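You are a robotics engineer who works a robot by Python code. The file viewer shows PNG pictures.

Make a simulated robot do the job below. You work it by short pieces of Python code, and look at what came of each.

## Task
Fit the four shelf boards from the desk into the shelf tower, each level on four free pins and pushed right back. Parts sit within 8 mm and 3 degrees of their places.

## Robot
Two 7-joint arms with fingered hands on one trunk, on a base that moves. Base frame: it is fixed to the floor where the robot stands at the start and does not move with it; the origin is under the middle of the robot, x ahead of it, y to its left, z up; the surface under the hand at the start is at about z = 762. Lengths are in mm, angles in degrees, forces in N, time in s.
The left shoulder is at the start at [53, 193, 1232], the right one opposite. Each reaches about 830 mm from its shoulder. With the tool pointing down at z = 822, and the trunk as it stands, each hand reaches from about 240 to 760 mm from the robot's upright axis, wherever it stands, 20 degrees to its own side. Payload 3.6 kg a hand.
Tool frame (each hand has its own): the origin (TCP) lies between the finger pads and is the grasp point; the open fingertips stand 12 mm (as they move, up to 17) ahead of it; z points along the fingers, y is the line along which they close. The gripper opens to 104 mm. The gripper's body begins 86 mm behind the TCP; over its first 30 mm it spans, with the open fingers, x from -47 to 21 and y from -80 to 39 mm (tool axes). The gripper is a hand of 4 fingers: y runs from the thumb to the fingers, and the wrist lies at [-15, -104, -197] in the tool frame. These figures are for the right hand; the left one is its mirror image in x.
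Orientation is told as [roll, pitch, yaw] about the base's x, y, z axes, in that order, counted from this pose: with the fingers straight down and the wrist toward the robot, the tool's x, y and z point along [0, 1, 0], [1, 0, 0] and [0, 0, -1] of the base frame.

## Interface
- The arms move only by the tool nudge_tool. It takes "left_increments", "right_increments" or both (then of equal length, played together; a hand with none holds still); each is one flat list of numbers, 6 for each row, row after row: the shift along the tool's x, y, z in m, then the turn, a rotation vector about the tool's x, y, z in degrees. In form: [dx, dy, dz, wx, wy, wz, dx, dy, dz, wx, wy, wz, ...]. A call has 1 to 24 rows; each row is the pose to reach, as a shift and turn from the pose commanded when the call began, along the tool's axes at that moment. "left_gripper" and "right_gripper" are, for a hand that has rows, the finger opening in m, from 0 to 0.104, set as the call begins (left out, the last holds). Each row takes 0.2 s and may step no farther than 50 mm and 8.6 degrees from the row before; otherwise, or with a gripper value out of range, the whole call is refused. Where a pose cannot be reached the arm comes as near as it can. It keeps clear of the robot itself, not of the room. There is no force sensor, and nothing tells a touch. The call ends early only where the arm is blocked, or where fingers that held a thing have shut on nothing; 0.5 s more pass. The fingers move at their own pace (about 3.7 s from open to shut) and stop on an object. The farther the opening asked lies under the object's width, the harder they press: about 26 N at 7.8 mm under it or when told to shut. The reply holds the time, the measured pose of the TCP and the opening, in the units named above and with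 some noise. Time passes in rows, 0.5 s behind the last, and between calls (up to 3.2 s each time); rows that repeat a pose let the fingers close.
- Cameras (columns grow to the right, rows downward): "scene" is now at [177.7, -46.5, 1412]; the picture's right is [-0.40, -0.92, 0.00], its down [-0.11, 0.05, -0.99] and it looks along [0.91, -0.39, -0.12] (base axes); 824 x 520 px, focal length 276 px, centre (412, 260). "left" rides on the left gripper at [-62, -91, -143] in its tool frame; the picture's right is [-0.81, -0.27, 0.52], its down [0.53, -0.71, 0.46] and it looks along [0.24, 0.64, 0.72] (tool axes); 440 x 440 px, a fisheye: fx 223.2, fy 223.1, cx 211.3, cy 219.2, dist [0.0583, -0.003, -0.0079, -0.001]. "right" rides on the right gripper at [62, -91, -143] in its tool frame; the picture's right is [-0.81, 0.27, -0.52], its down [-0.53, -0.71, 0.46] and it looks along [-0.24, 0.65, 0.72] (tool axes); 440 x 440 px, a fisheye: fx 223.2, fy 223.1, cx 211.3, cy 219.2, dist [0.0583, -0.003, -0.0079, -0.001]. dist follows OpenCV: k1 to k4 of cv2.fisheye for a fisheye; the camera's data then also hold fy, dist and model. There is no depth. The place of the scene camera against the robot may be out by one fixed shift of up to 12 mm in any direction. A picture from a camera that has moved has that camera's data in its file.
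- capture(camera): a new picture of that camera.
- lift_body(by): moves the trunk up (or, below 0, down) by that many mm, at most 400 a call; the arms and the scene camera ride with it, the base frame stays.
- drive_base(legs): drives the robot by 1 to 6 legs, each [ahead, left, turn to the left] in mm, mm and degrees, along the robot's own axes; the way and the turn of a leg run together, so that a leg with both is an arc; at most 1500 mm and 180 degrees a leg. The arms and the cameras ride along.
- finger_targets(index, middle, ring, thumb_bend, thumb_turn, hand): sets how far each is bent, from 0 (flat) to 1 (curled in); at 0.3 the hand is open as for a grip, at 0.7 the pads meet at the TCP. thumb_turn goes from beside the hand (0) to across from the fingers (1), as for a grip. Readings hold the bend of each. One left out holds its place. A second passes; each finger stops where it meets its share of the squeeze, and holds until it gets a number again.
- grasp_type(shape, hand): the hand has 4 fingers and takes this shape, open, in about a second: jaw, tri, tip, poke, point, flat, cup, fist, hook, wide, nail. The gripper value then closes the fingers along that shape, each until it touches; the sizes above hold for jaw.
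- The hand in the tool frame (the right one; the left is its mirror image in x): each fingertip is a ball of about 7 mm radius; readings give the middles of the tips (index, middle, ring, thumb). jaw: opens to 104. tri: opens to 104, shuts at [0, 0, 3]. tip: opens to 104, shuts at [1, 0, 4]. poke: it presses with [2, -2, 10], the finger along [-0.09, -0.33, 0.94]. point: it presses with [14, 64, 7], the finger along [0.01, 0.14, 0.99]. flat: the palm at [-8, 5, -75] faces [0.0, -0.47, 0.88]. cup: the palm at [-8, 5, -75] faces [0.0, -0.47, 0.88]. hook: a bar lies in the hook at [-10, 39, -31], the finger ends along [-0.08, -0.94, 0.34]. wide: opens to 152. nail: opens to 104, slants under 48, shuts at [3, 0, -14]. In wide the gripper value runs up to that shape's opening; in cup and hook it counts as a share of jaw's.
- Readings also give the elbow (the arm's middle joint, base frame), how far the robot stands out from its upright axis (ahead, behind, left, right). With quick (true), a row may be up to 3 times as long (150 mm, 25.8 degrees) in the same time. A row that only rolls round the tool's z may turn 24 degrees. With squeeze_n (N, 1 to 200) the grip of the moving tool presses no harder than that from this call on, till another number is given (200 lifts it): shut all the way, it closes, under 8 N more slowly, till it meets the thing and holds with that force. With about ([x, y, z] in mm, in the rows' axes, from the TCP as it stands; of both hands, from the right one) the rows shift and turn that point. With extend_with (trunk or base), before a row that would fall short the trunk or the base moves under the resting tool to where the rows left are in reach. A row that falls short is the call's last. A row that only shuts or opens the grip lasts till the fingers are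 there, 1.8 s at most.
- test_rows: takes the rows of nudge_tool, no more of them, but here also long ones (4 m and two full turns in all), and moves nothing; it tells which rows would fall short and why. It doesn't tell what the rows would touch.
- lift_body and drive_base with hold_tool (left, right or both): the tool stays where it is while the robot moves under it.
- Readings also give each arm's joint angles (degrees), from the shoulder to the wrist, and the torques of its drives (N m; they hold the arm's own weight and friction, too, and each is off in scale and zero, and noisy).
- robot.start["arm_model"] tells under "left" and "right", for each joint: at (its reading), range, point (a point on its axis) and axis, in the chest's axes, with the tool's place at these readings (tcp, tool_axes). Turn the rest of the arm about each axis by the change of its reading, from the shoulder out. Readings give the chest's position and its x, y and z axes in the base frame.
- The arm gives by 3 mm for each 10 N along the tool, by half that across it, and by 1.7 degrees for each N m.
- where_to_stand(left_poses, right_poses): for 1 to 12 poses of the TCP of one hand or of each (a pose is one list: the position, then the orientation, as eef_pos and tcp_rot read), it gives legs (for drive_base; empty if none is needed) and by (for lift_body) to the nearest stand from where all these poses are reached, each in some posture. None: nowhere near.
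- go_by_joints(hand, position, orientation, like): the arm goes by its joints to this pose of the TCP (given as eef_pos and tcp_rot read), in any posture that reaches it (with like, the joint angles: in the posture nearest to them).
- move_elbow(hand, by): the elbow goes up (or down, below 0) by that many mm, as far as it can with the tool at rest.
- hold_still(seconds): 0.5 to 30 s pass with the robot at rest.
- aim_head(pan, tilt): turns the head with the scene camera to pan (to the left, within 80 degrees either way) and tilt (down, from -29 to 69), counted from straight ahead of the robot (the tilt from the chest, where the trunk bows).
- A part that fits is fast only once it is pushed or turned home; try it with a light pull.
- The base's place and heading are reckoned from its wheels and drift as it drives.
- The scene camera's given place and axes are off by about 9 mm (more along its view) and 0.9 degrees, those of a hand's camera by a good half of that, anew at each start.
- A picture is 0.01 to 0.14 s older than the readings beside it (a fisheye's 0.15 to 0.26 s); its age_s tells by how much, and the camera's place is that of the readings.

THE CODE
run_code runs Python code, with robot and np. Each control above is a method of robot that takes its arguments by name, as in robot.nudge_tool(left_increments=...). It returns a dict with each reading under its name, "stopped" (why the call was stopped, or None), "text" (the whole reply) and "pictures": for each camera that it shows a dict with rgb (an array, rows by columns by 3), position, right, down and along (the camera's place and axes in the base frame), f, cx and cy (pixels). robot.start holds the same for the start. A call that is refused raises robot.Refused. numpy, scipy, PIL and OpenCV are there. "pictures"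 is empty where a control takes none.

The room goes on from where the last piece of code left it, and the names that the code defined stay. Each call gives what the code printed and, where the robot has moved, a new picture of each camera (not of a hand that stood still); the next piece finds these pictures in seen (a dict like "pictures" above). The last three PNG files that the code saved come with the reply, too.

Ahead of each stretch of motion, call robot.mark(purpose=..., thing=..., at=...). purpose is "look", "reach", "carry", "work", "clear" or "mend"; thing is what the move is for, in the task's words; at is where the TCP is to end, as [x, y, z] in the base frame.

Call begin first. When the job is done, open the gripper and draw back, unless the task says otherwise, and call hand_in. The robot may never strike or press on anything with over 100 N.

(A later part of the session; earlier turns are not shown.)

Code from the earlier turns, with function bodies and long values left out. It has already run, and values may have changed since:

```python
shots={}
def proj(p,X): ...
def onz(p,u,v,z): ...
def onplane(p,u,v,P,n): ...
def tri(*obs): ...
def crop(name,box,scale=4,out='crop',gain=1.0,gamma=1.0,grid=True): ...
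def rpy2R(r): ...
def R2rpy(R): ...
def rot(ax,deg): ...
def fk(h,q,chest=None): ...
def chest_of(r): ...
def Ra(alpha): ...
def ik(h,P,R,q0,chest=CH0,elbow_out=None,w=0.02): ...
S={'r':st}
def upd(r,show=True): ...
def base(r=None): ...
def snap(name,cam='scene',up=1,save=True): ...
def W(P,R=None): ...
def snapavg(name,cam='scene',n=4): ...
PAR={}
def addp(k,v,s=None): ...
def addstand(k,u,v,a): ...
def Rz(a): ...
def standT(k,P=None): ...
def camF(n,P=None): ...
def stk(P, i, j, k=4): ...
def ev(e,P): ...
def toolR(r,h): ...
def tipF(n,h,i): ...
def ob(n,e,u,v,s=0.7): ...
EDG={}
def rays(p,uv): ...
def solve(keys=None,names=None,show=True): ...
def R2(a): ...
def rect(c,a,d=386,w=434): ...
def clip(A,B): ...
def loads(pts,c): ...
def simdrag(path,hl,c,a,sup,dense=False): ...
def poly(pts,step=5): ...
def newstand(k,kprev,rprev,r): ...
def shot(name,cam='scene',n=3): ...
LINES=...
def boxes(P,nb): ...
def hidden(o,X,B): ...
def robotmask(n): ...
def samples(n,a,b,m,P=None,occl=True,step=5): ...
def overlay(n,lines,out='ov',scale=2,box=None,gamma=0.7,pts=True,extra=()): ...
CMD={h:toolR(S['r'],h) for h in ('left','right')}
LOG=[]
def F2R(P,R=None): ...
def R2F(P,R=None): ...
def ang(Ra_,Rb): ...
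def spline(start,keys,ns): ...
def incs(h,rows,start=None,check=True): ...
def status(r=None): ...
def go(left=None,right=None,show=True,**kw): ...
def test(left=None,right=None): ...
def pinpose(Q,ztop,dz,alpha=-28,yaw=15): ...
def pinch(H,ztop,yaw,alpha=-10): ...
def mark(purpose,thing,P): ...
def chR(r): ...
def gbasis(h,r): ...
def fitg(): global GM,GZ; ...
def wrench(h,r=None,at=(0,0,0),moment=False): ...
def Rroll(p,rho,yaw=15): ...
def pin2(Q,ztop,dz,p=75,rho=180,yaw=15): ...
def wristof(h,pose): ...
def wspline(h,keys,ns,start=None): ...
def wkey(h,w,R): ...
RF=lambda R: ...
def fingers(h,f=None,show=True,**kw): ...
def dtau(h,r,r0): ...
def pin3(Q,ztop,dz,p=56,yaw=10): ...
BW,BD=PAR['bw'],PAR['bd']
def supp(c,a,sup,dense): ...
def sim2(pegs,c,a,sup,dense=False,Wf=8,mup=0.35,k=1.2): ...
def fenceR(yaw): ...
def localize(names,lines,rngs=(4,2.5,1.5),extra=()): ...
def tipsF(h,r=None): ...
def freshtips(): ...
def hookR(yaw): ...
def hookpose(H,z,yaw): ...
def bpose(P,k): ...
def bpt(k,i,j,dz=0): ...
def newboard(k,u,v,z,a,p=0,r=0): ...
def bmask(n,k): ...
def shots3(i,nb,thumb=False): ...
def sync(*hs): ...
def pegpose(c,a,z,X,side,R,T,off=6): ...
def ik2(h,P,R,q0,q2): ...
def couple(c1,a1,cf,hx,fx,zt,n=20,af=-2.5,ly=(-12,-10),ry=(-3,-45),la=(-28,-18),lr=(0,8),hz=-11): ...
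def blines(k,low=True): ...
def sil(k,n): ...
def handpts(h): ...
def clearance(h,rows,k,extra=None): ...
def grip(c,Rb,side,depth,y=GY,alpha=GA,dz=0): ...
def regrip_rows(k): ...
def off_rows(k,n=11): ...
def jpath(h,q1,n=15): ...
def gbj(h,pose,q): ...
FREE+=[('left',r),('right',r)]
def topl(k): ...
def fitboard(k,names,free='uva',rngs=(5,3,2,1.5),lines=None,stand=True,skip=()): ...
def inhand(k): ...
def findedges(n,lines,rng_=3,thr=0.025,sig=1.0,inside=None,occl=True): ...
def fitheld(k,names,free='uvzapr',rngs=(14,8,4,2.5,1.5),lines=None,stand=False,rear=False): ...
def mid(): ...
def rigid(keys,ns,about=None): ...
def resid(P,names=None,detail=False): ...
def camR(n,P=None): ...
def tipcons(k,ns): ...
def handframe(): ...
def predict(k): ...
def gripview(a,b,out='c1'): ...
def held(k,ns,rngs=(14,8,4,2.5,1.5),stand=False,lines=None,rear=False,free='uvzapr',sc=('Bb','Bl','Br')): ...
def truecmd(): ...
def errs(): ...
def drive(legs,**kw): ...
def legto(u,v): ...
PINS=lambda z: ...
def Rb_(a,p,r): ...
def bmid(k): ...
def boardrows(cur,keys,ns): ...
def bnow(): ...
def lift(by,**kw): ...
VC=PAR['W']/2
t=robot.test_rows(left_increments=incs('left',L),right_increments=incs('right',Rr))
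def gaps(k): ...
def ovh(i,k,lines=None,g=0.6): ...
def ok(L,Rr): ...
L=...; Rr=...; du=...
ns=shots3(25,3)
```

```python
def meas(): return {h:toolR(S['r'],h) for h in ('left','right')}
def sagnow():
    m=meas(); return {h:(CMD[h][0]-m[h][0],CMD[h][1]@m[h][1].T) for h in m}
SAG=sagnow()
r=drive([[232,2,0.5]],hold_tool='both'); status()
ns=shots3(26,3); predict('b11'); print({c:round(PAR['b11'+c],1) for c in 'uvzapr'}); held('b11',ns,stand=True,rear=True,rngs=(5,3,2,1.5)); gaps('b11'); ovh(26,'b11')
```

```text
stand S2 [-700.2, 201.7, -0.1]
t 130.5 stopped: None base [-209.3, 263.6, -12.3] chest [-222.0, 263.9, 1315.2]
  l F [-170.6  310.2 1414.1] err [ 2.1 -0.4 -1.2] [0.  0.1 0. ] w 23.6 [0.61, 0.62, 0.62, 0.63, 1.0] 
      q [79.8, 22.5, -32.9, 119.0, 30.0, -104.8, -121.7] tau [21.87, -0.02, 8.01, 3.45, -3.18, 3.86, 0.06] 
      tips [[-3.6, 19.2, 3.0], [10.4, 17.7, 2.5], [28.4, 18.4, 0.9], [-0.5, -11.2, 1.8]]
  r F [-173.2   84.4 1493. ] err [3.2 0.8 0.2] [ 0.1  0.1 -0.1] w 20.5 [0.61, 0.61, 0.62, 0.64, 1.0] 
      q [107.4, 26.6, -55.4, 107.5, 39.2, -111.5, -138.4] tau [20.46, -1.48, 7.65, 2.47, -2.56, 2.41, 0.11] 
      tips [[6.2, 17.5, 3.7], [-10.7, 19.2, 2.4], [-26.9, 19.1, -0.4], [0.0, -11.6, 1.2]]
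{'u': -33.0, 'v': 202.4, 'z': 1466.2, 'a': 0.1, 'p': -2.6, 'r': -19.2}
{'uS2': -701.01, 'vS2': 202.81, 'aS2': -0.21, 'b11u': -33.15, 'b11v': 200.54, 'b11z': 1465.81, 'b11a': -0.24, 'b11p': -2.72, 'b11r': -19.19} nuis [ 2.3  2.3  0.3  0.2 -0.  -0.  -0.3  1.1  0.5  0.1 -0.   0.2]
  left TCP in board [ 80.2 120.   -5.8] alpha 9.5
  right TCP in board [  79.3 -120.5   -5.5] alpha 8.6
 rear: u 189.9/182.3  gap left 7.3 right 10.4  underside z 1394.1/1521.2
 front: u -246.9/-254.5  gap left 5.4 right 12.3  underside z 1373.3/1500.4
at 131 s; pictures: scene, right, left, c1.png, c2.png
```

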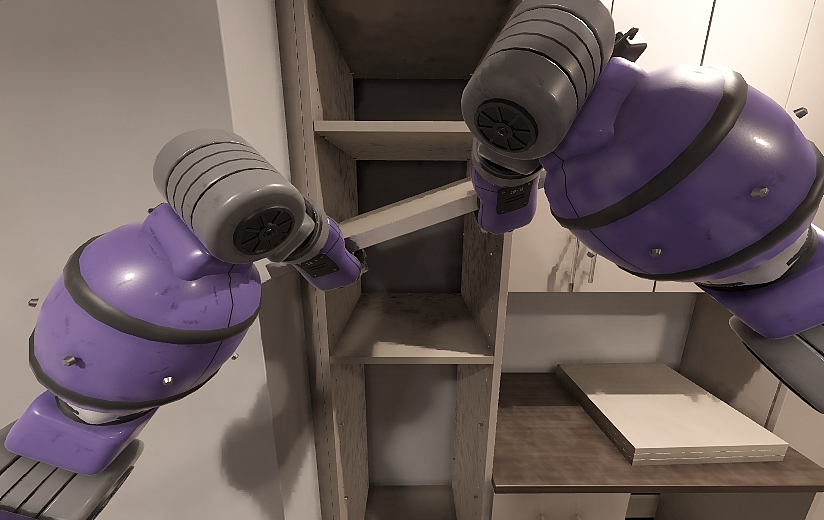

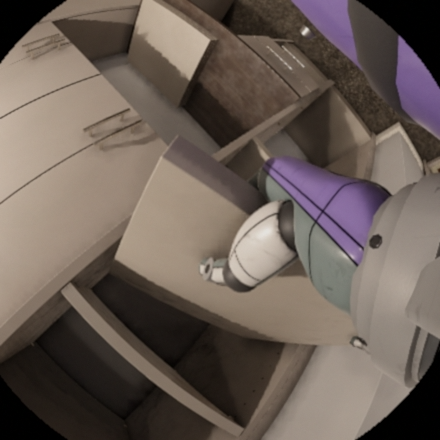

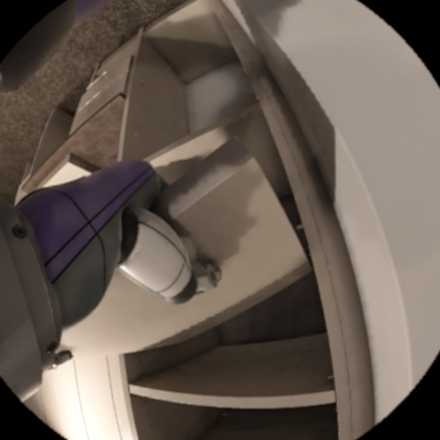

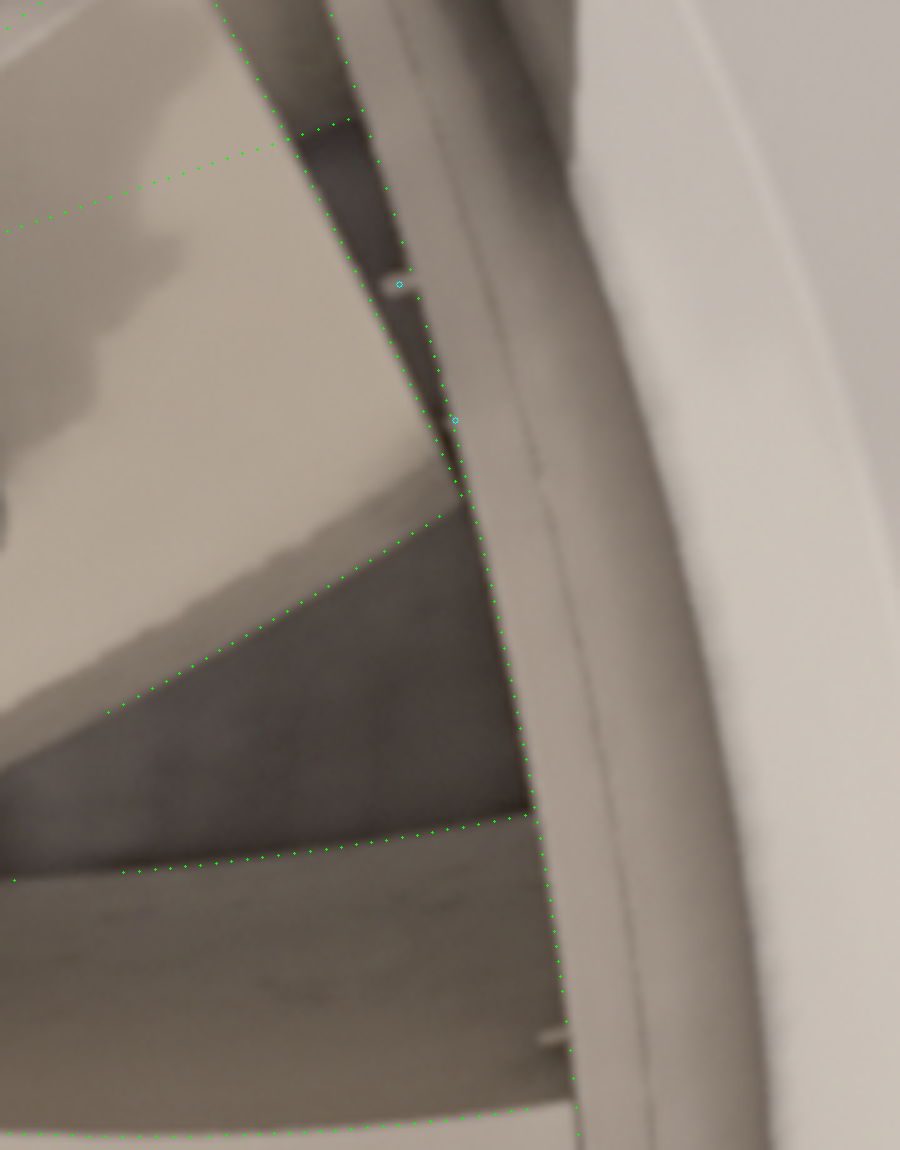

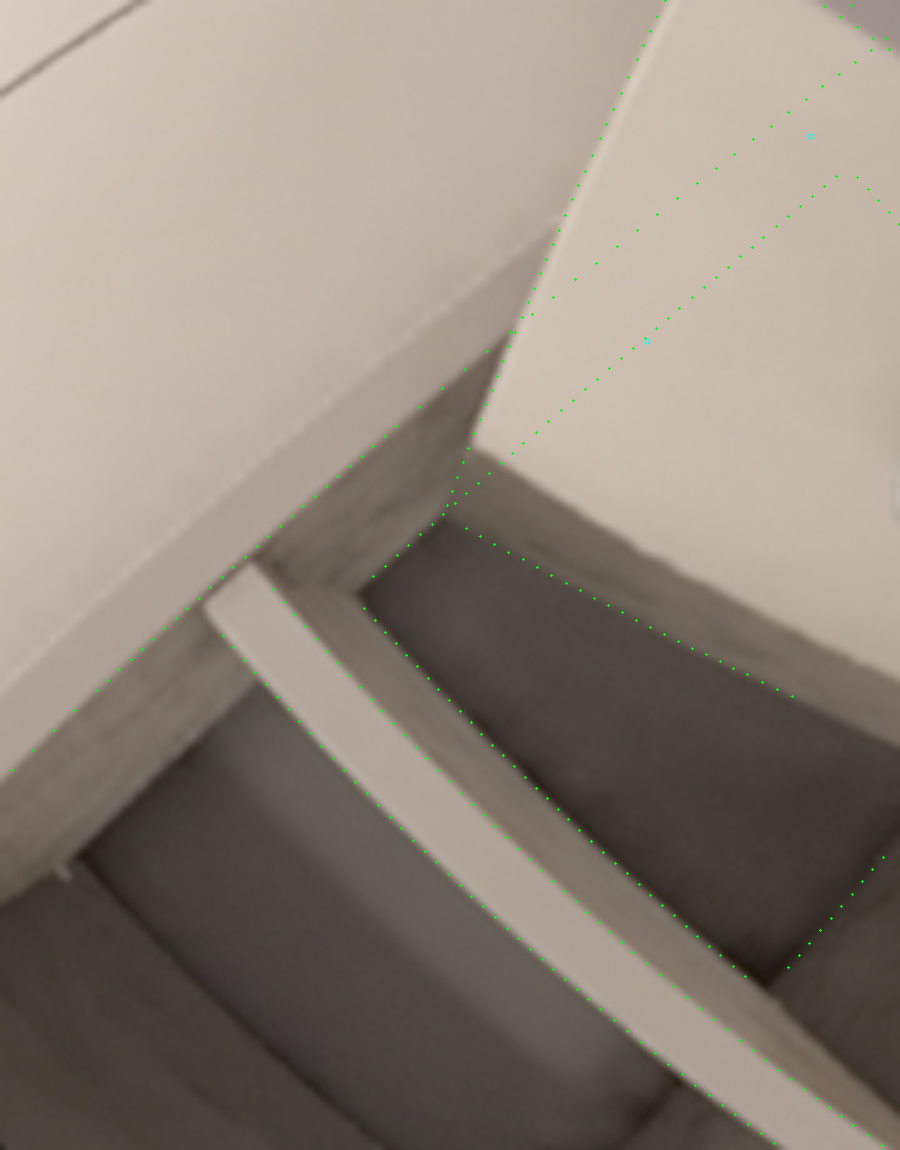

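```python
def boardrows(cur,keys,ns,sag=None):
    c0,R0_=F2R(*cur); rows=spline((c0,R0_),[F2R(k[:3],Rb_(*k[3:])) for k in keys],ns)
    A={h:(CMD[h][0]+sag[h][0],sag[h][1]@CMD[h][1]) if sag else CMD[h] for h in CMD}
    return [[(c+R@R0_.T@(A[h][0]-c0),R@R0_.T@A[h][1]) for c,R in rows] for h in ('left','right')]
SG={h:(np.array([0,0,3.5]),SAG[h][1]) for h in SAG}
L,Rr=boardrows(bmid('b11'),[(-20,VC+1,1455,0,-2.5,-19),(100,VC,1446,0,-2,-18),(196,VC,1428,0,-1,-15.5)],[1,4,4],SG)
if ok(L,Rr):
    r=go(L,Rr)
    ns=shots3(27,3); predict('b12'); print({c:round(PAR['b12'+c],1) for c in 'uvzapr'}); held('b12',ns,stand=True,rear=True,rngs=(5,3,2,1.5)); gaps('b12'); ovh(27,'b12')
```

```text
t 133.1 stopped: None base [-209.3, 263.6, -12.3] chest [-224.7, 263.0, 1316.9]
  l F [  55.7  309.4 1398.4] err [ 1.9  0.  -3.5] [0.1 0.8 0. ] w 23.5 [0.61, 0.62, 0.61, 0.63, 1.0] 
      q [92.6, 8.7, -41.0, 53.2, 27.5, -63.0, -142.4] tau [30.34, 0.78, 6.45, 9.16, -2.1, 4.87, 0.23] 
      tips [[-2.7, 19.6, 3.9], [9.8, 18.8, 3.0], [28.4, 18.4, 0.9], [1.0, -11.9, 0.2]]
  r F [  53.8   77.1 1460.7] err [ 0.6 -0.7 -3.9] [-0.4  1.8 -0.8] w 20.6 [0.61, 0.62, 0.62, 0.64, 1.0] 
      q [109.1, 5.5, -62.0, 37.4, 35.4, -65.0, -158.5] tau [27.83, -0.6, 4.39, 7.06, -1.62, 2.99, 0.19] 
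      tips [[6.2, 17.5, 3.7], [-10.7, 19.2, 2.4], [-28.2, 19.4, -0.2], [0.9, -10.3, 0.9]]
{'u': 194.4, 'v': 195.8, 'z': 1440.7, 'a': -0.3, 'p': -2.2, 'r': -14.9}
{'uS2': -701.08, 'vS2': 201.77, 'aS2': -0.16, 'b12u': 198.21, 'b12v': 196.38, 'b12z': 1440.99, 'b12a': 0.24, 'b12p': -1.8, 'b12r': -15.49} nuis [ 4.8  1.8  0.7 -0.1 -0.3 -0.1  4.2  0.7  1.5  0.1 -0.   0.2]
  left TCP in board [ 80.1 120.9  -5.5] alpha 10.0
  right TCP in board [  78.8 -120.9   -6.9] alpha 8.5
 rear: u 418.3/416.5  gap left 5.9 right 5.6  underside z 1377.2/1480.6
 front: u -18.9/-20.6  gap left 7.7 right 3.8  underside z 1363.5/1466.8
at 133 s; pictures: scene, right, left, c1.png, c2.png
```

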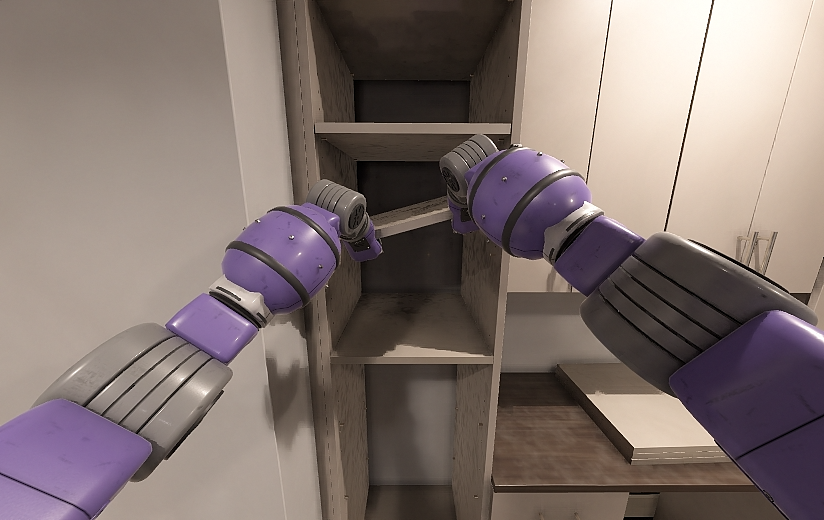

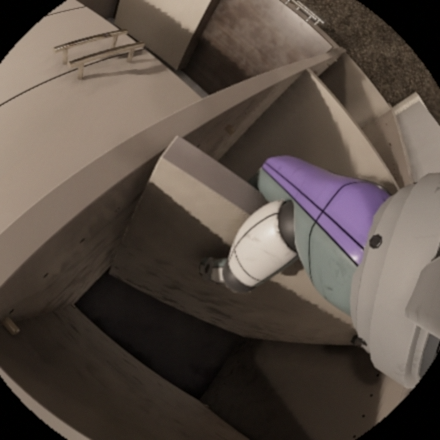

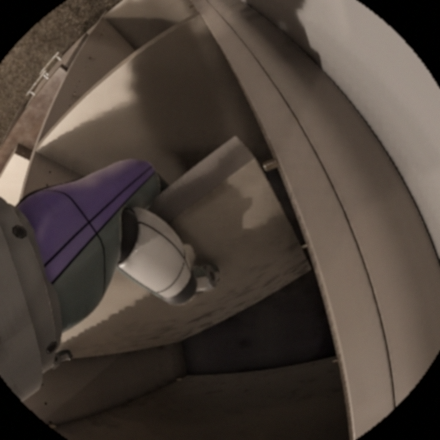

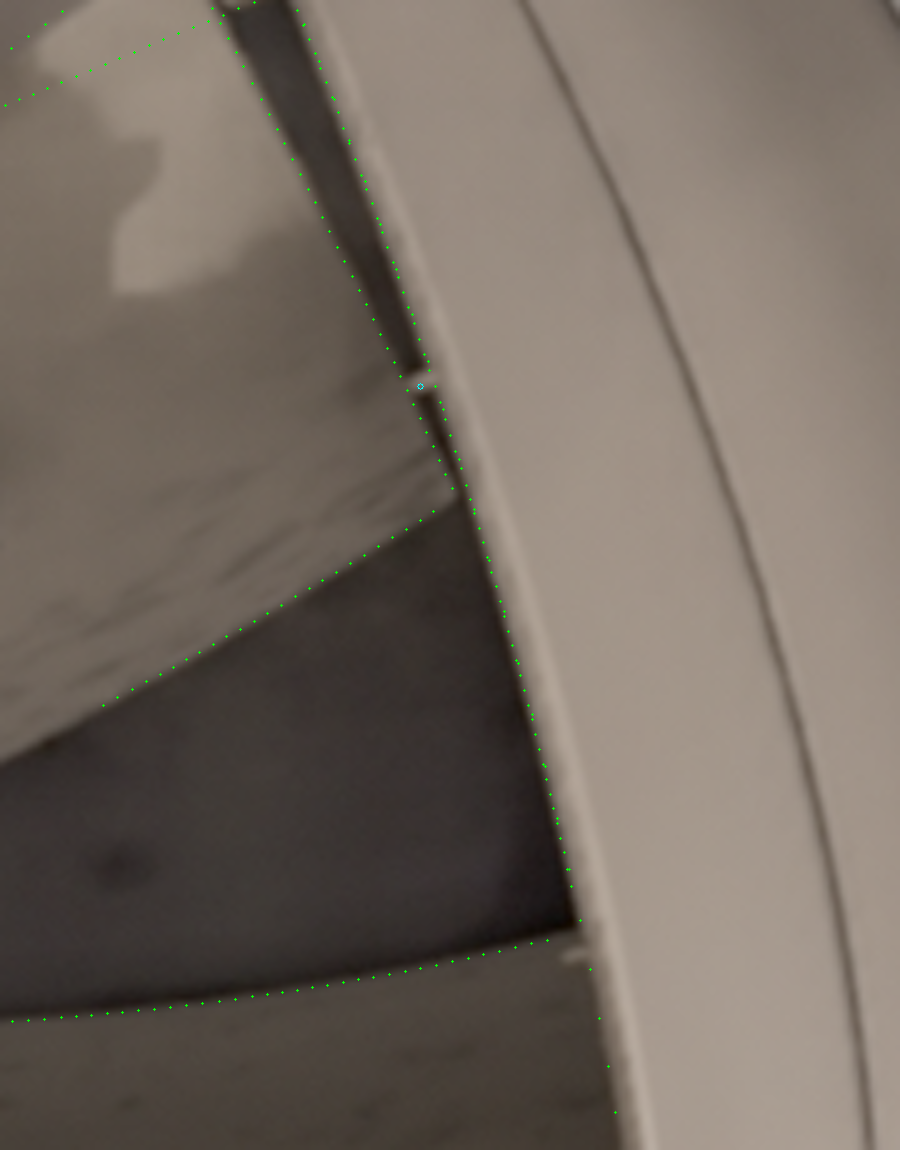

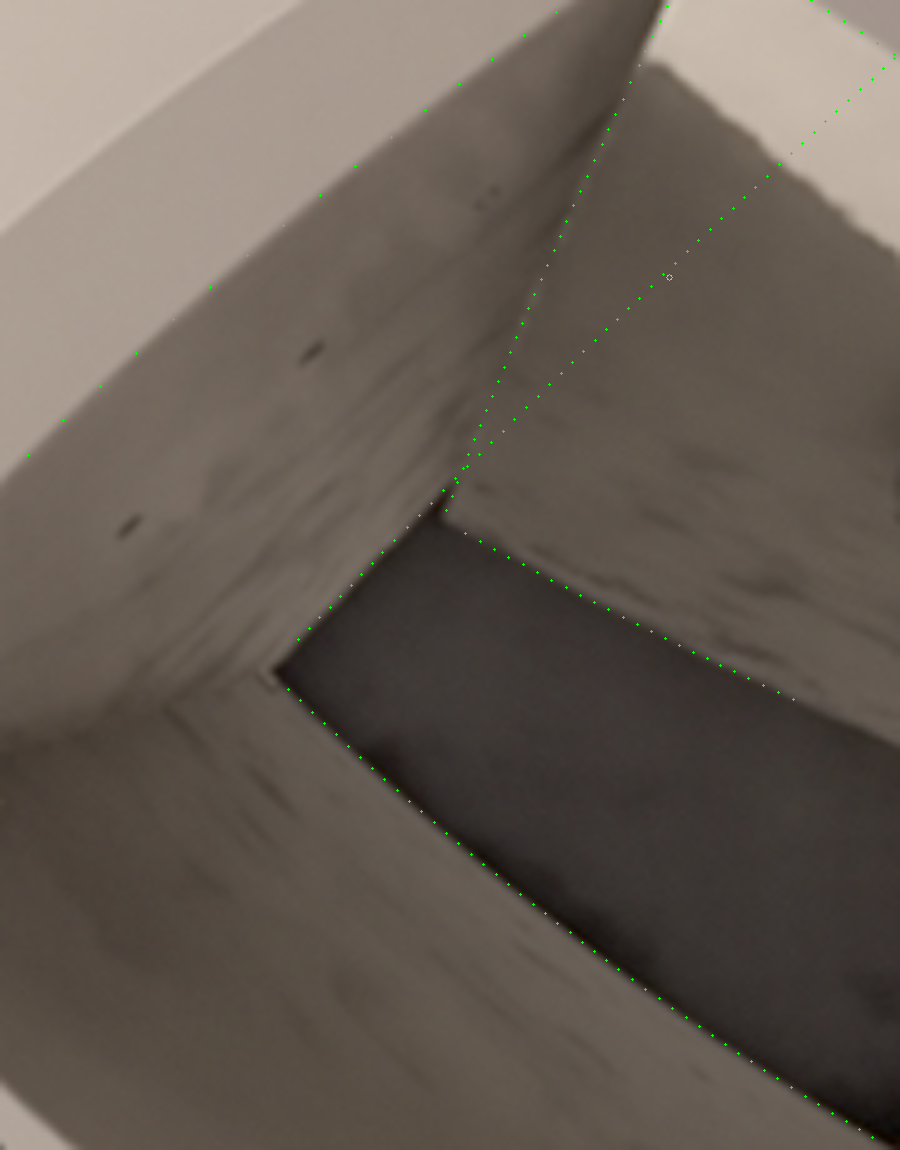

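```python
zp=PAR['p4']+2.6+9.7
L,Rr=boardrows(bmid('b12'),[(201,VC,zp+37,0,-0.7,-8),(205,VC,zp+7,0,-0.3,0),(208,VC,zp-8,0,2,0)],[4,5,3])
if ok(L,Rr):
    r=go(L,Rr); print(wrench('left',moment=True),wrench('right',moment=True))
    ns=shots3(28,3); predict('b13'); print({c:round(PAR['b13'+c],1) for c in 'uvzapr'}); newboard('b13',208,VC,zp+10,0,0,0); held('b13',ns,stand=True,rear=True,rngs=(6,3,2,1.5)); gaps('b13'); ovh(28,'b13')
    crop('s28',(300,160,540,320),5,'c3',gamma=0.5)
```

```text
t 136.1 stopped: None base [-209.2, 263.6, -12.3] chest [-222.4, 264.1, 1314.1]
  l F [  62.8  313.2 1363.4] err [-0.3  0.1 -1.1] [-0.3 -0.8  0.7] w 23.3 [0.61, 0.62, 0.62, 0.63, 1.0] 
      q [94.5, 9.3, -51.0, 50.7, 26.8, -64.0, -147.4] tau [25.36, -0.99, 5.42, 5.85, -1.32, 2.95, 0.24] 
      tips [[-2.7, 19.6, 3.9], [11.2, 18.2, 2.3], [28.5, 17.5, -0.1], [1.4, -10.6, 0.7]]
  r F [  63.8   73.5 1360.9] err [ 0.2  0.3 -2.2] [-0.1  1.4  0.4] w 20.6 [0.63, 0.64, 0.63, 0.63, 1.0] 
      q [98.4, 11.9, -58.7, 48.6, 38.2, -61.7, -146.2] tau [24.79, 0.81, 5.28, 6.04, -1.39, 2.45, -0.03] 
      tips [[11.3, 15.6, 3.3], [-11.2, 17.3, 2.0], [-26.8, 16.7, 0.5], [2.5, -12.6, 2.0]]
[-4.1  1.6 -5.1  0.3  1.1 -0.1] [ 4.3 -0.6 -4.5  0.   1.4  0. ]
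{'u': 207.2, 'v': 195.4, 'z': 1367.2, 'a': 0.4, 'p': 1.0, 'r': 0.1}
{'uS2': -701.03, 'vS2': 201.6, 'aS2': -0.14, 'b13u': 209.18, 'b13v': 197.9, 'b13z': 1370.0, 'b13a': 0.5, 'b13p': 0.01, 'b13r': -0.04} nuis [ 5.1  2.8  0.3  0.4  0.   0.1  4.6 -0.2  1.1  0.2 -0.1 -0. ]
  left TCP in board [ 78.4 119.4  -6.2] alpha 9.5
  right TCP in board [  76.9 -123.3   -8.1] alpha 7.0
 rear: u 426.2/429.5  gap left -3.7 right 6.3  underside z 1350.1/1350.4
 front: u -11.2/-7.8  gap left 0.1 right 2.5  underside z 1350.2/1350.5
at 136 s; pictures: scene, right, left, c1.png, c2.png, c3.png
```

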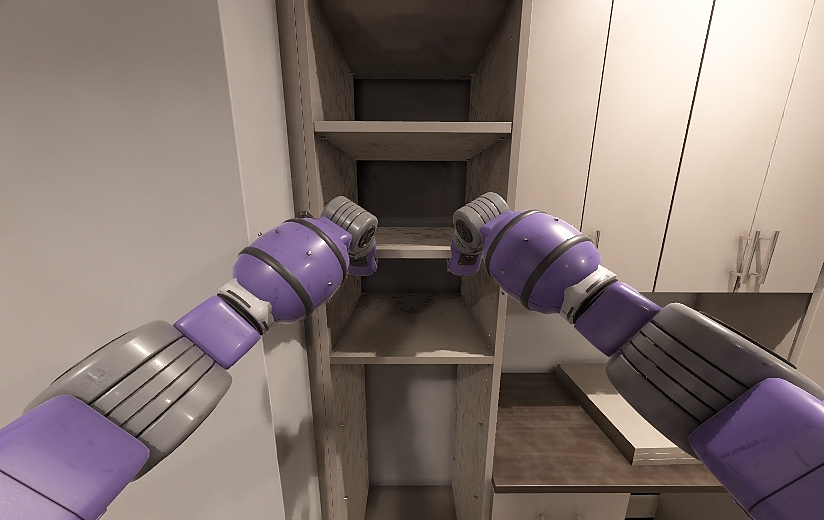

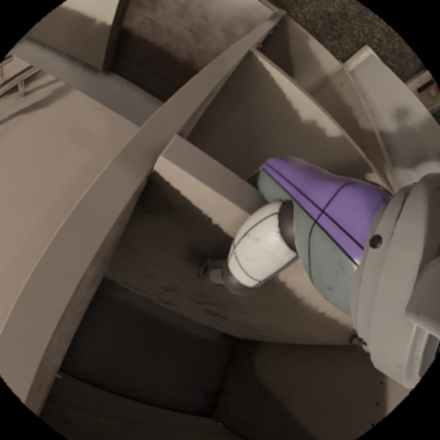

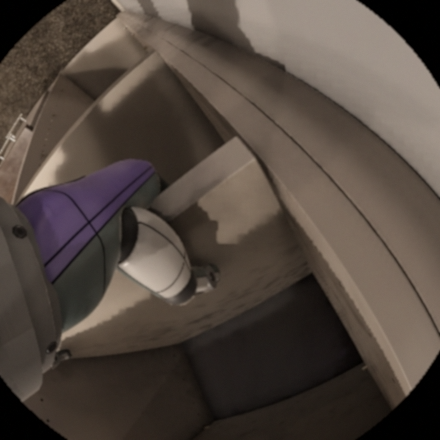

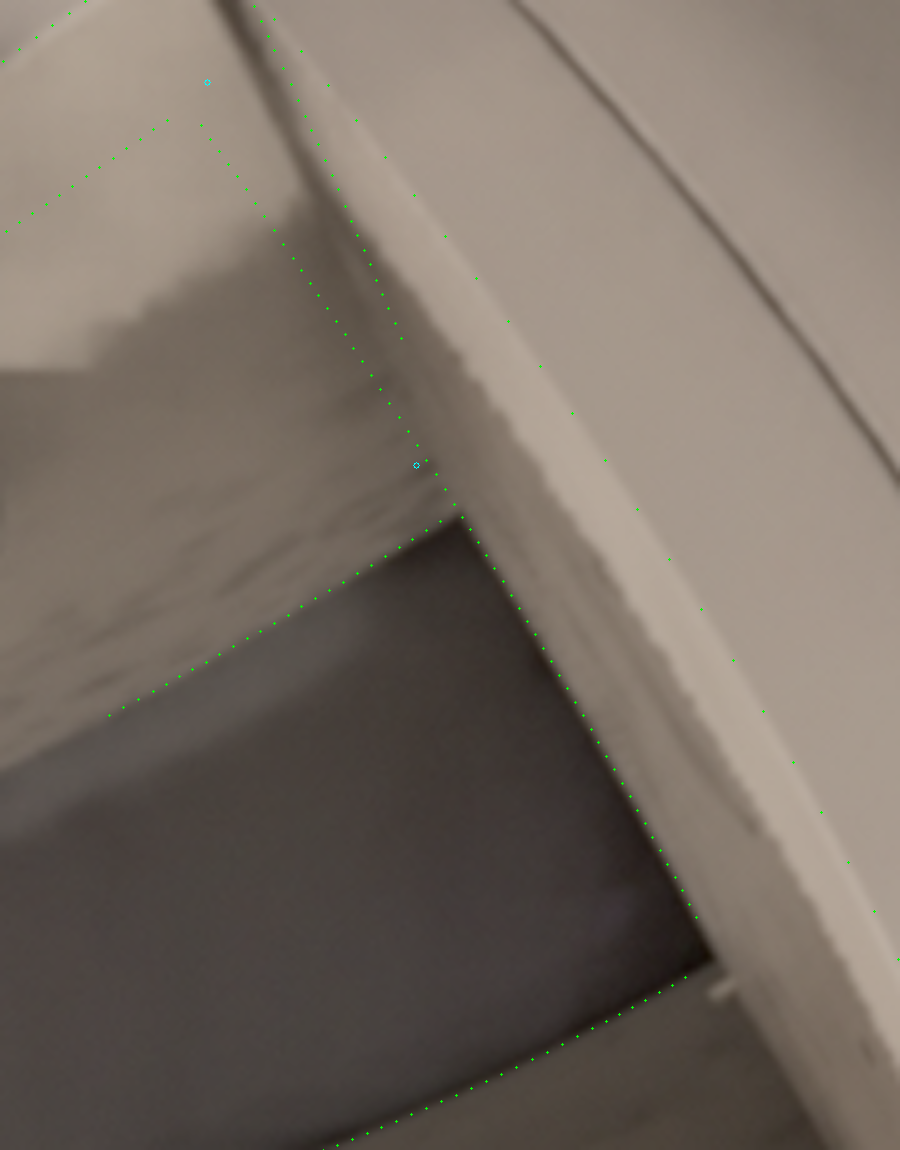

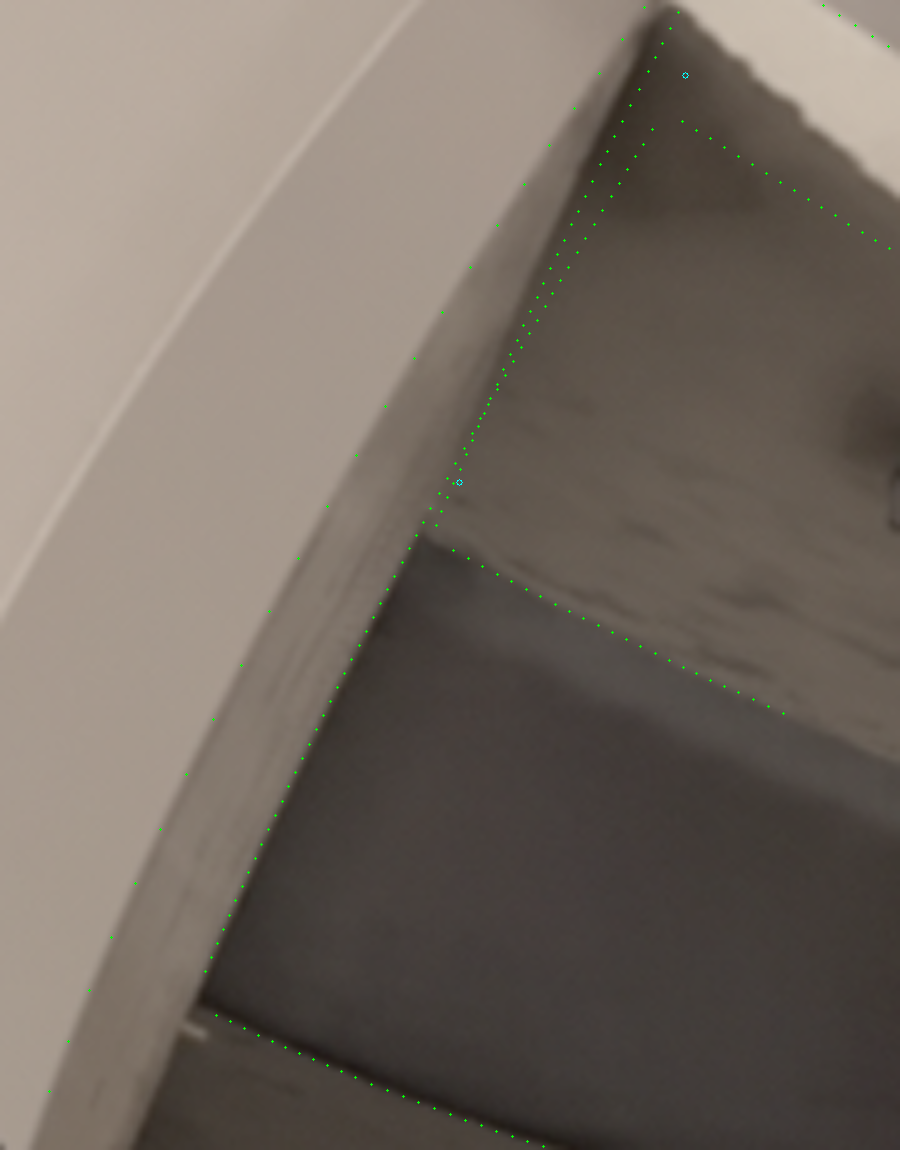

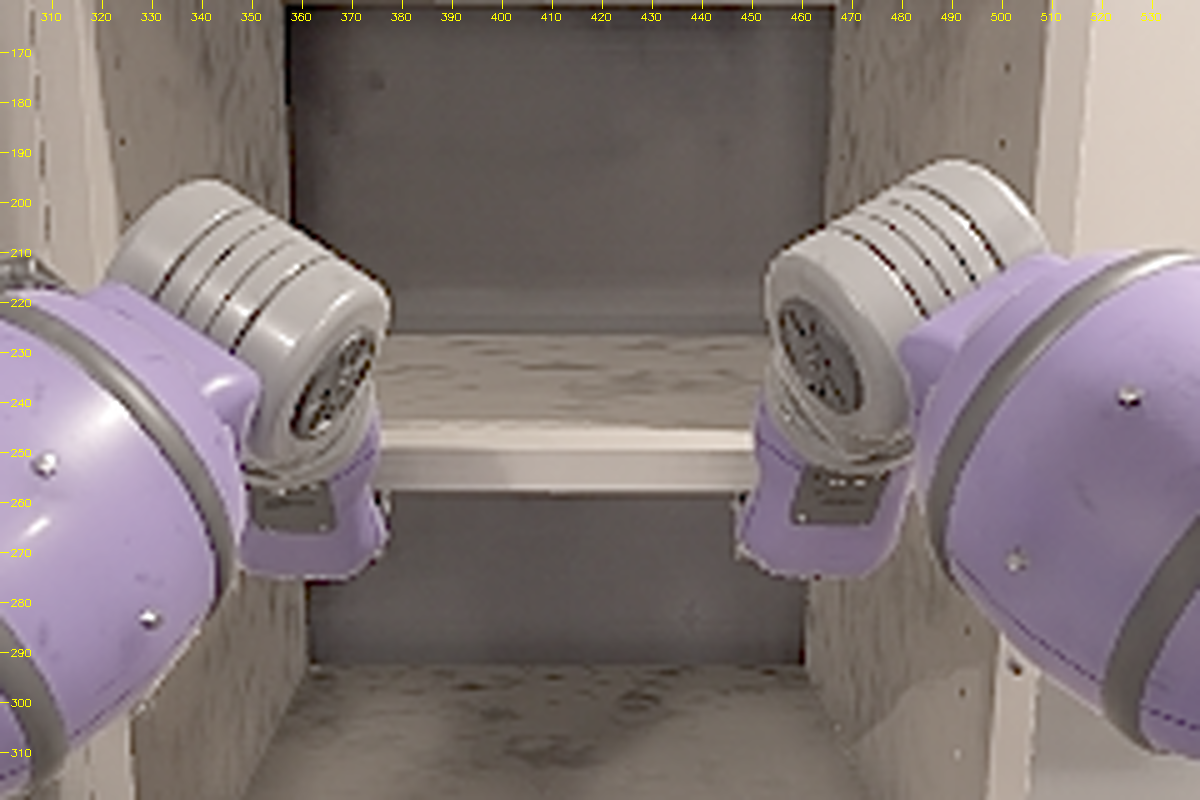

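```python
mark('work','push the shelf board right back',mid()+[19,0,0])
L,Rr=rigid([([4,0,-1],rot('y',2.5)),([19,0,-1],rot('y',3))],[2,3])
if ok(L,Rr):
    r=go(L,Rr,left_gripper=0.046,right_gripper=0.046); print(wrench('left',at=(0,-5,-77),moment=True),wrench('right',at=(0,-5,-77),moment=True))
    ns=shots3(29,3)
    crop('l29',(200,100,300,200),8,'c1',gamma=0.6);crop('r29',(110,100,210,200),8,'c2',gamma=0.6)
```

```text
t 137.5 stopped: None base [-209.2, 263.6, -12.3] chest [-224.4, 263.6, 1315.3]
  l F [  82.5  313.5 1362.3] err [ 0.3  0.4 -1.2] [-0.3 -0.4 -0.1] w 46.6 [0.53, 0.53, 0.53, 0.52, 1.0] 
      q [100.5, 2.5, -49.7, 31.2, 31.7, -58.3, -156.4] tau [22.89, 0.07, 3.23, 4.84, -0.65, 1.35, 0.03] 
      tips [[-5.4, 28.7, 3.9], [11.8, 28.8, 3.2], [27.8, 30.0, -0.4], [1.1, -31.9, 2.6]]
  r F [  83.1   75.1 1360. ] err [ 0.4  1.9 -2.1] [-0.2  0.   0.2] w 51.3 [0.53, 0.53, 0.52, 0.5, 1.0] 
      q [102.2, 4.7, -57.7, 31.3, 41.0, -56.6, -153.7] tau [20.74, 2.13, 2.67, 4.4, -0.64, 1.24, -0.03] 
      tips [[6.9, 30.0, 4.6], [-10.9, 28.7, 3.8], [-27.3, 31.5, 0.4], [0.0, -38.9, 2.3]]
[-2.6 -0.  -2.8 -0.   0.2 -0. ] [ 2.7  1.1  0.6  0.   0.9 -0.1]
at 138 s; pictures: scene, right, left, c1.png, c2.png
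```

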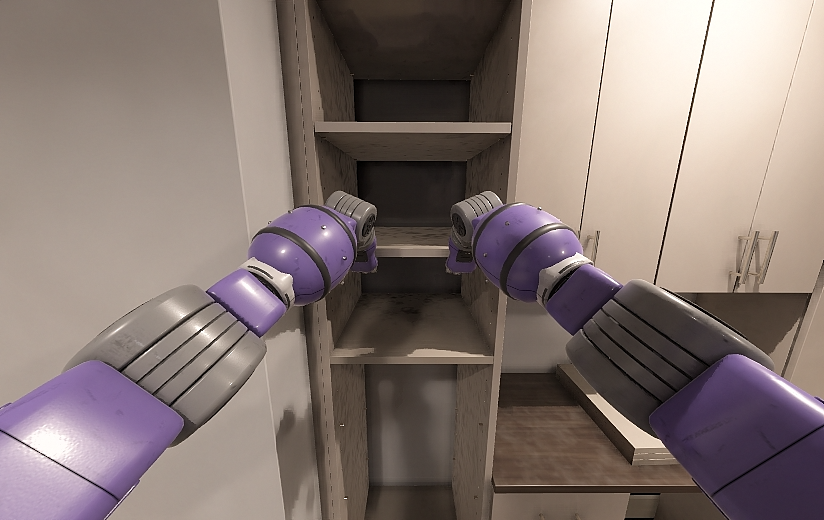

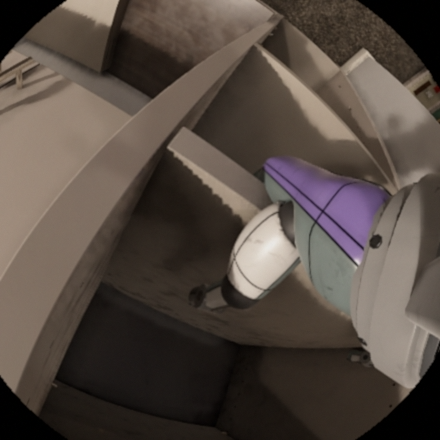

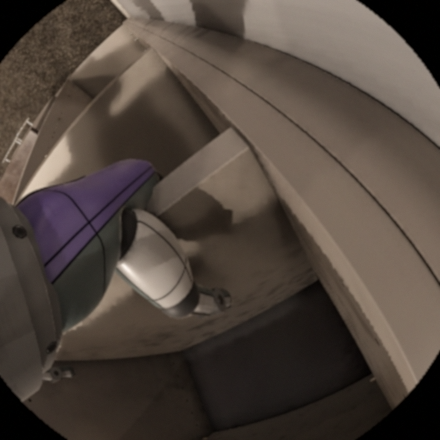

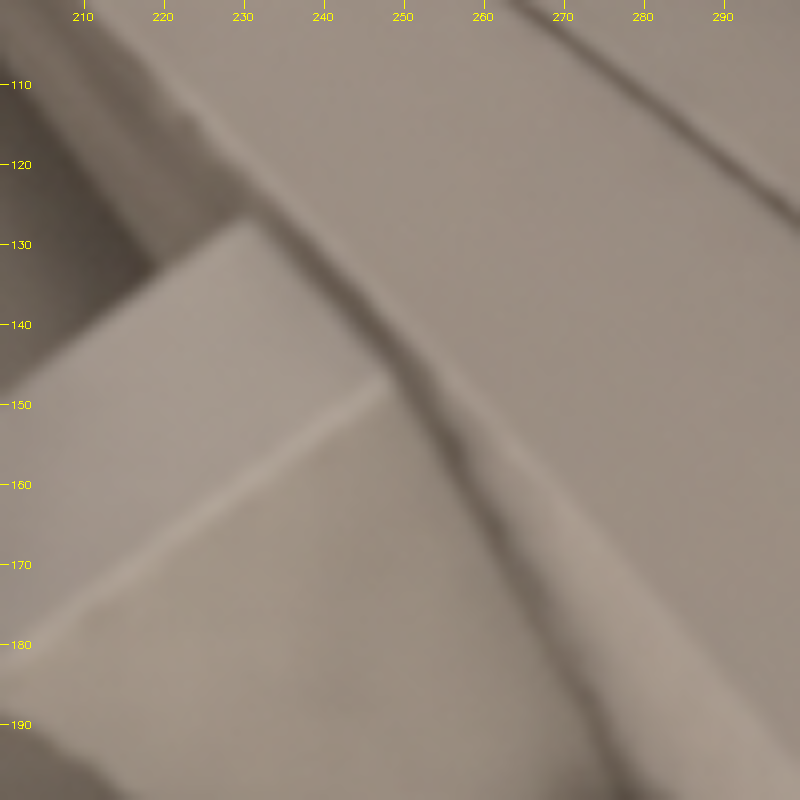

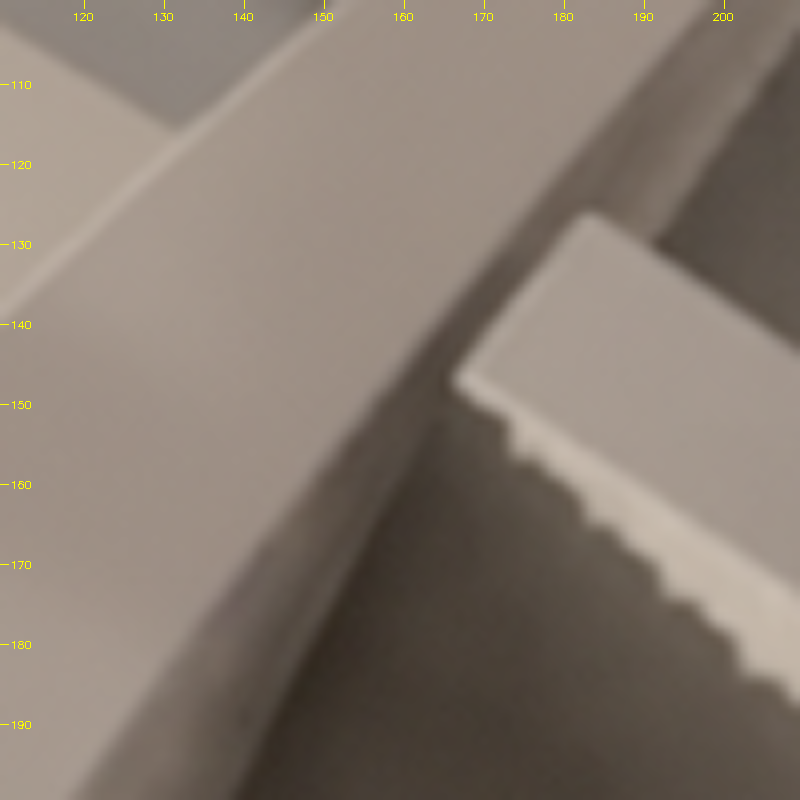

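```python
for dx in (7,5,3):
    L,Rr=rigid([([dx,0,7],np.eye(3))],[3])
    if ok(L,Rr): break
print(dx)
r=go(L,Rr,left_gripper=0.064,right_gripper=0.064); print(wrench('left',at=(0,0,-80),moment=True),wrench('right',at=(0,0,-80),moment=True))
ns=shots3(30,3)
crop('l30',(200,90,300,190),8,'c1',gamma=0.6);crop('r30',(110,90,210,190),8,'c2',gamma=0.6)
```

```text
7
t 138.7 stopped: None base [-209.5, 263.6, -12.3] chest [-227.9, 265.5, 1315.9]
  l F [  85.2  312.  1371.1] err [-4.  -1.2  0.6] [-0.4 -0.5 -0.3] w 61.2 [0.46, 0.46, 0.46, 0.48, 1.0] 
      q [105.1, -2.9, -48.6, 17.0, 33.5, -52.6, -161.4] tau [23.97, 1.24, 1.97, 5.8, -0.81, 3.04, -0.23] 
      tips [[-5.8, 37.5, 4.1], [10.8, 39.4, 3.2], [27.1, 38.9, -0.4], [0.1, -40.5, 2.5]]
  r F [  85.    74.  1368.8] err [-4.7  0.8 -0.3] [-0.3 -0.4  0.3] w 60.9 [0.46, 0.45, 0.46, 0.48, 1.0] 
      q [105.4, 0.2, -56.3, 19.7, 43.0, -52.4, -159.5] tau [22.52, 1.83, 2.11, 5.68, -0.43, 2.01, -0.2] 
      tips [[6.2, 38.6, 3.7], [-11.1, 39.1, 4.2], [-27.1, 39.5, 0.8], [-0.3, -39.9, 3.4]]
[-16.2  -0.1  -5.3   0.    0.2   0.3] [-1.2  0.4 -2.5 -0.1  0.7 -0.5]
at 139 s; pictures: scene, right, left, c1.png, c2.png
```

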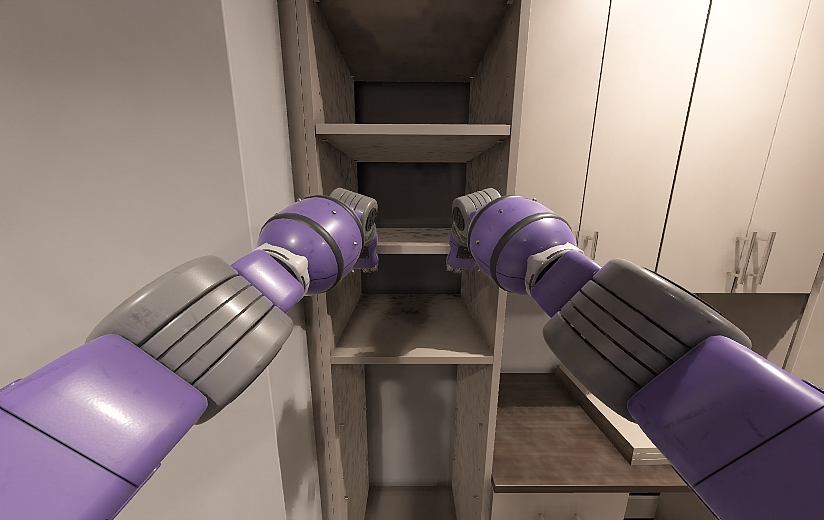

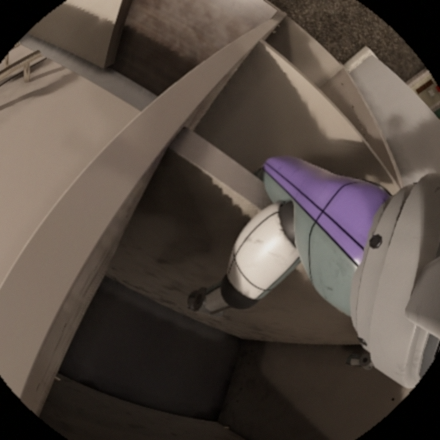

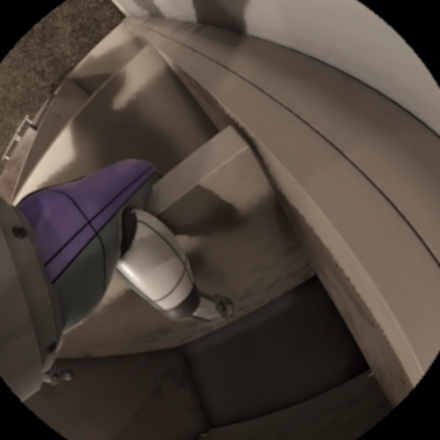

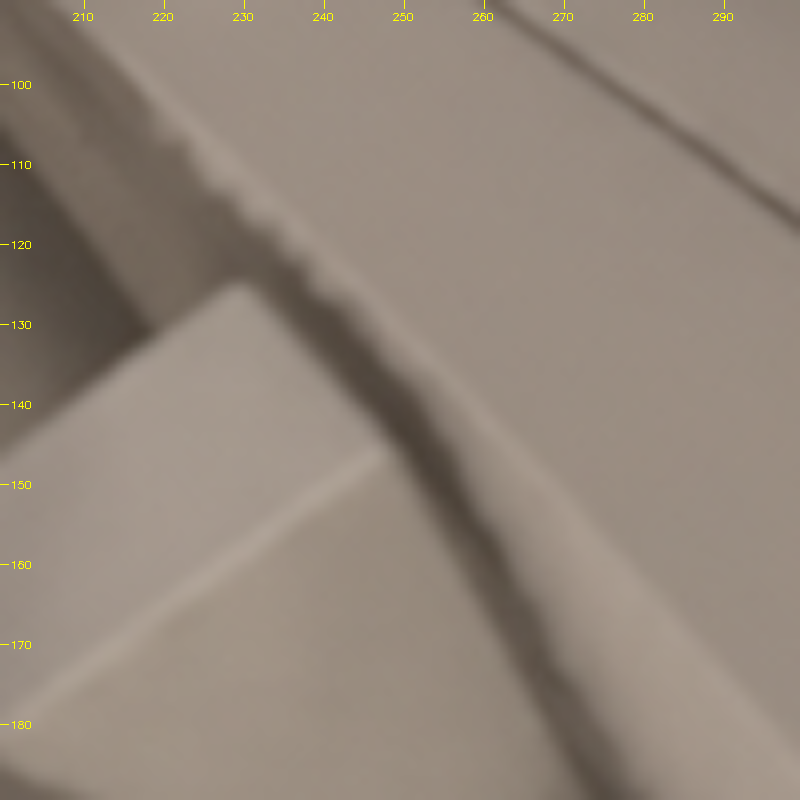

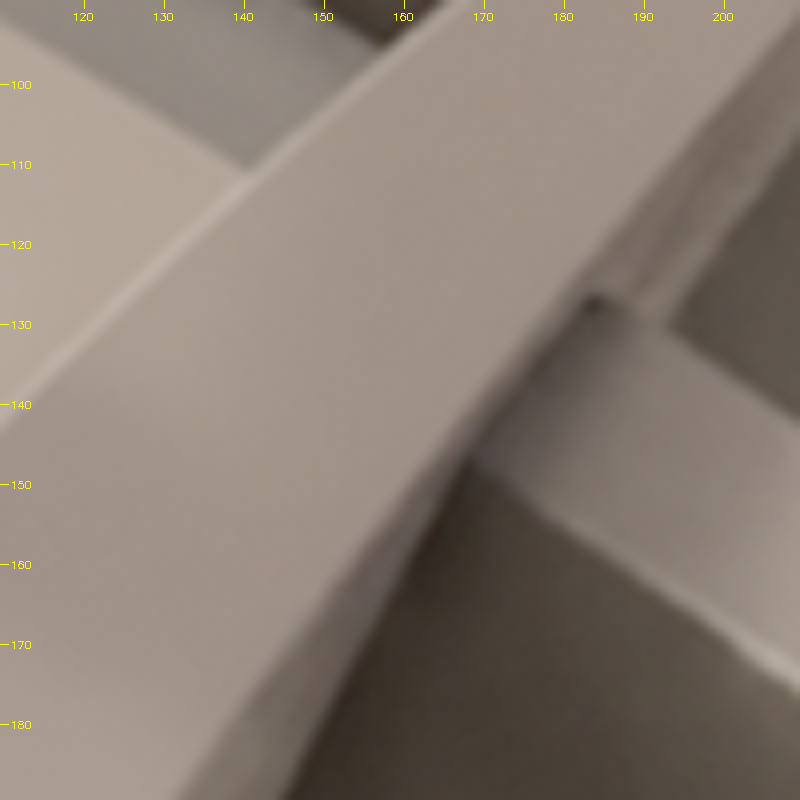

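```python
mark('clear','first shelf board',mid()+[-150,0,-10])
L,Rr=rigid([([-150,0,-8],np.eye(3))],[5])
r=go(L,Rr,left_gripper=0.104,show=False); FREE+=[('left',r),('right',r)]; fitg()
def seated(k,ns,pz,lines=None):
    newboard(k,4+BW/2,VC,pz+2.6+19.3,0,0,0); s=S['stand']; nk=[]; lines=lines or LINES
    for n in ns:
        if n[0]!='s':
            for a in 'xyzabc': addp('n'+n+a,0,1.5 if a in 'xyz' else 0.15); nk.append('n'+n+a)
    bl={'t':(bpt(k,-1,-1),bpt(k,-1,1)),'b':(bpt(k,-1,-1,1),bpt(k,-1,1,1)),'r':(bpt(k,1,-1),bpt(k,1,1))}
    for rg in (4,2.5,1.5):
        for n in ns:
            m0=shots[n].get('masks',[]); shots[n]['masks']=m0+[bmask(n,k)]; e=findedges(n,lines,rg,sig=1.5); shots[n]['masks']=m0
            EDG[n]=e+findedges(n,bl,rg,occl=False,sig=1.5)
        ks=[k+c for c in 'uzapr']; solve(ks+['u'+s,'v'+s,'a'+s]+nk,ns,show=False)
    print('front edge u %.1f (fitted shelves: %.1f), underside over pin axis %.1f, yaw/pitch/roll'%(PAR[k+'u']-BW/2,PAR['us2'],PAR[k+'z']-PAR['tb']-pz),[round(PAR[k+c],2) for c in 'apr'])
    return bl
ns=shots3(31,3); bl=seated('f4',ns,PAR['p4'])
overlay('l31',{**LINES,**bl},'c1',gamma=0.6,pts=False);overlay('r31',{**LINES,**bl},'c2',gamma=0.6,pts=False)
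```

```text
[2.24, 0.64, 0.73, 0.4, 0.85] rms 1.44
front edge u -3.4 (fitted shelves: 3.9), underside over pin axis 4.7, yaw/pitch/roll [0.85, 0.43, 0.1]
at 140 s; pictures: scene, right, left, c1.png, c2.png
```

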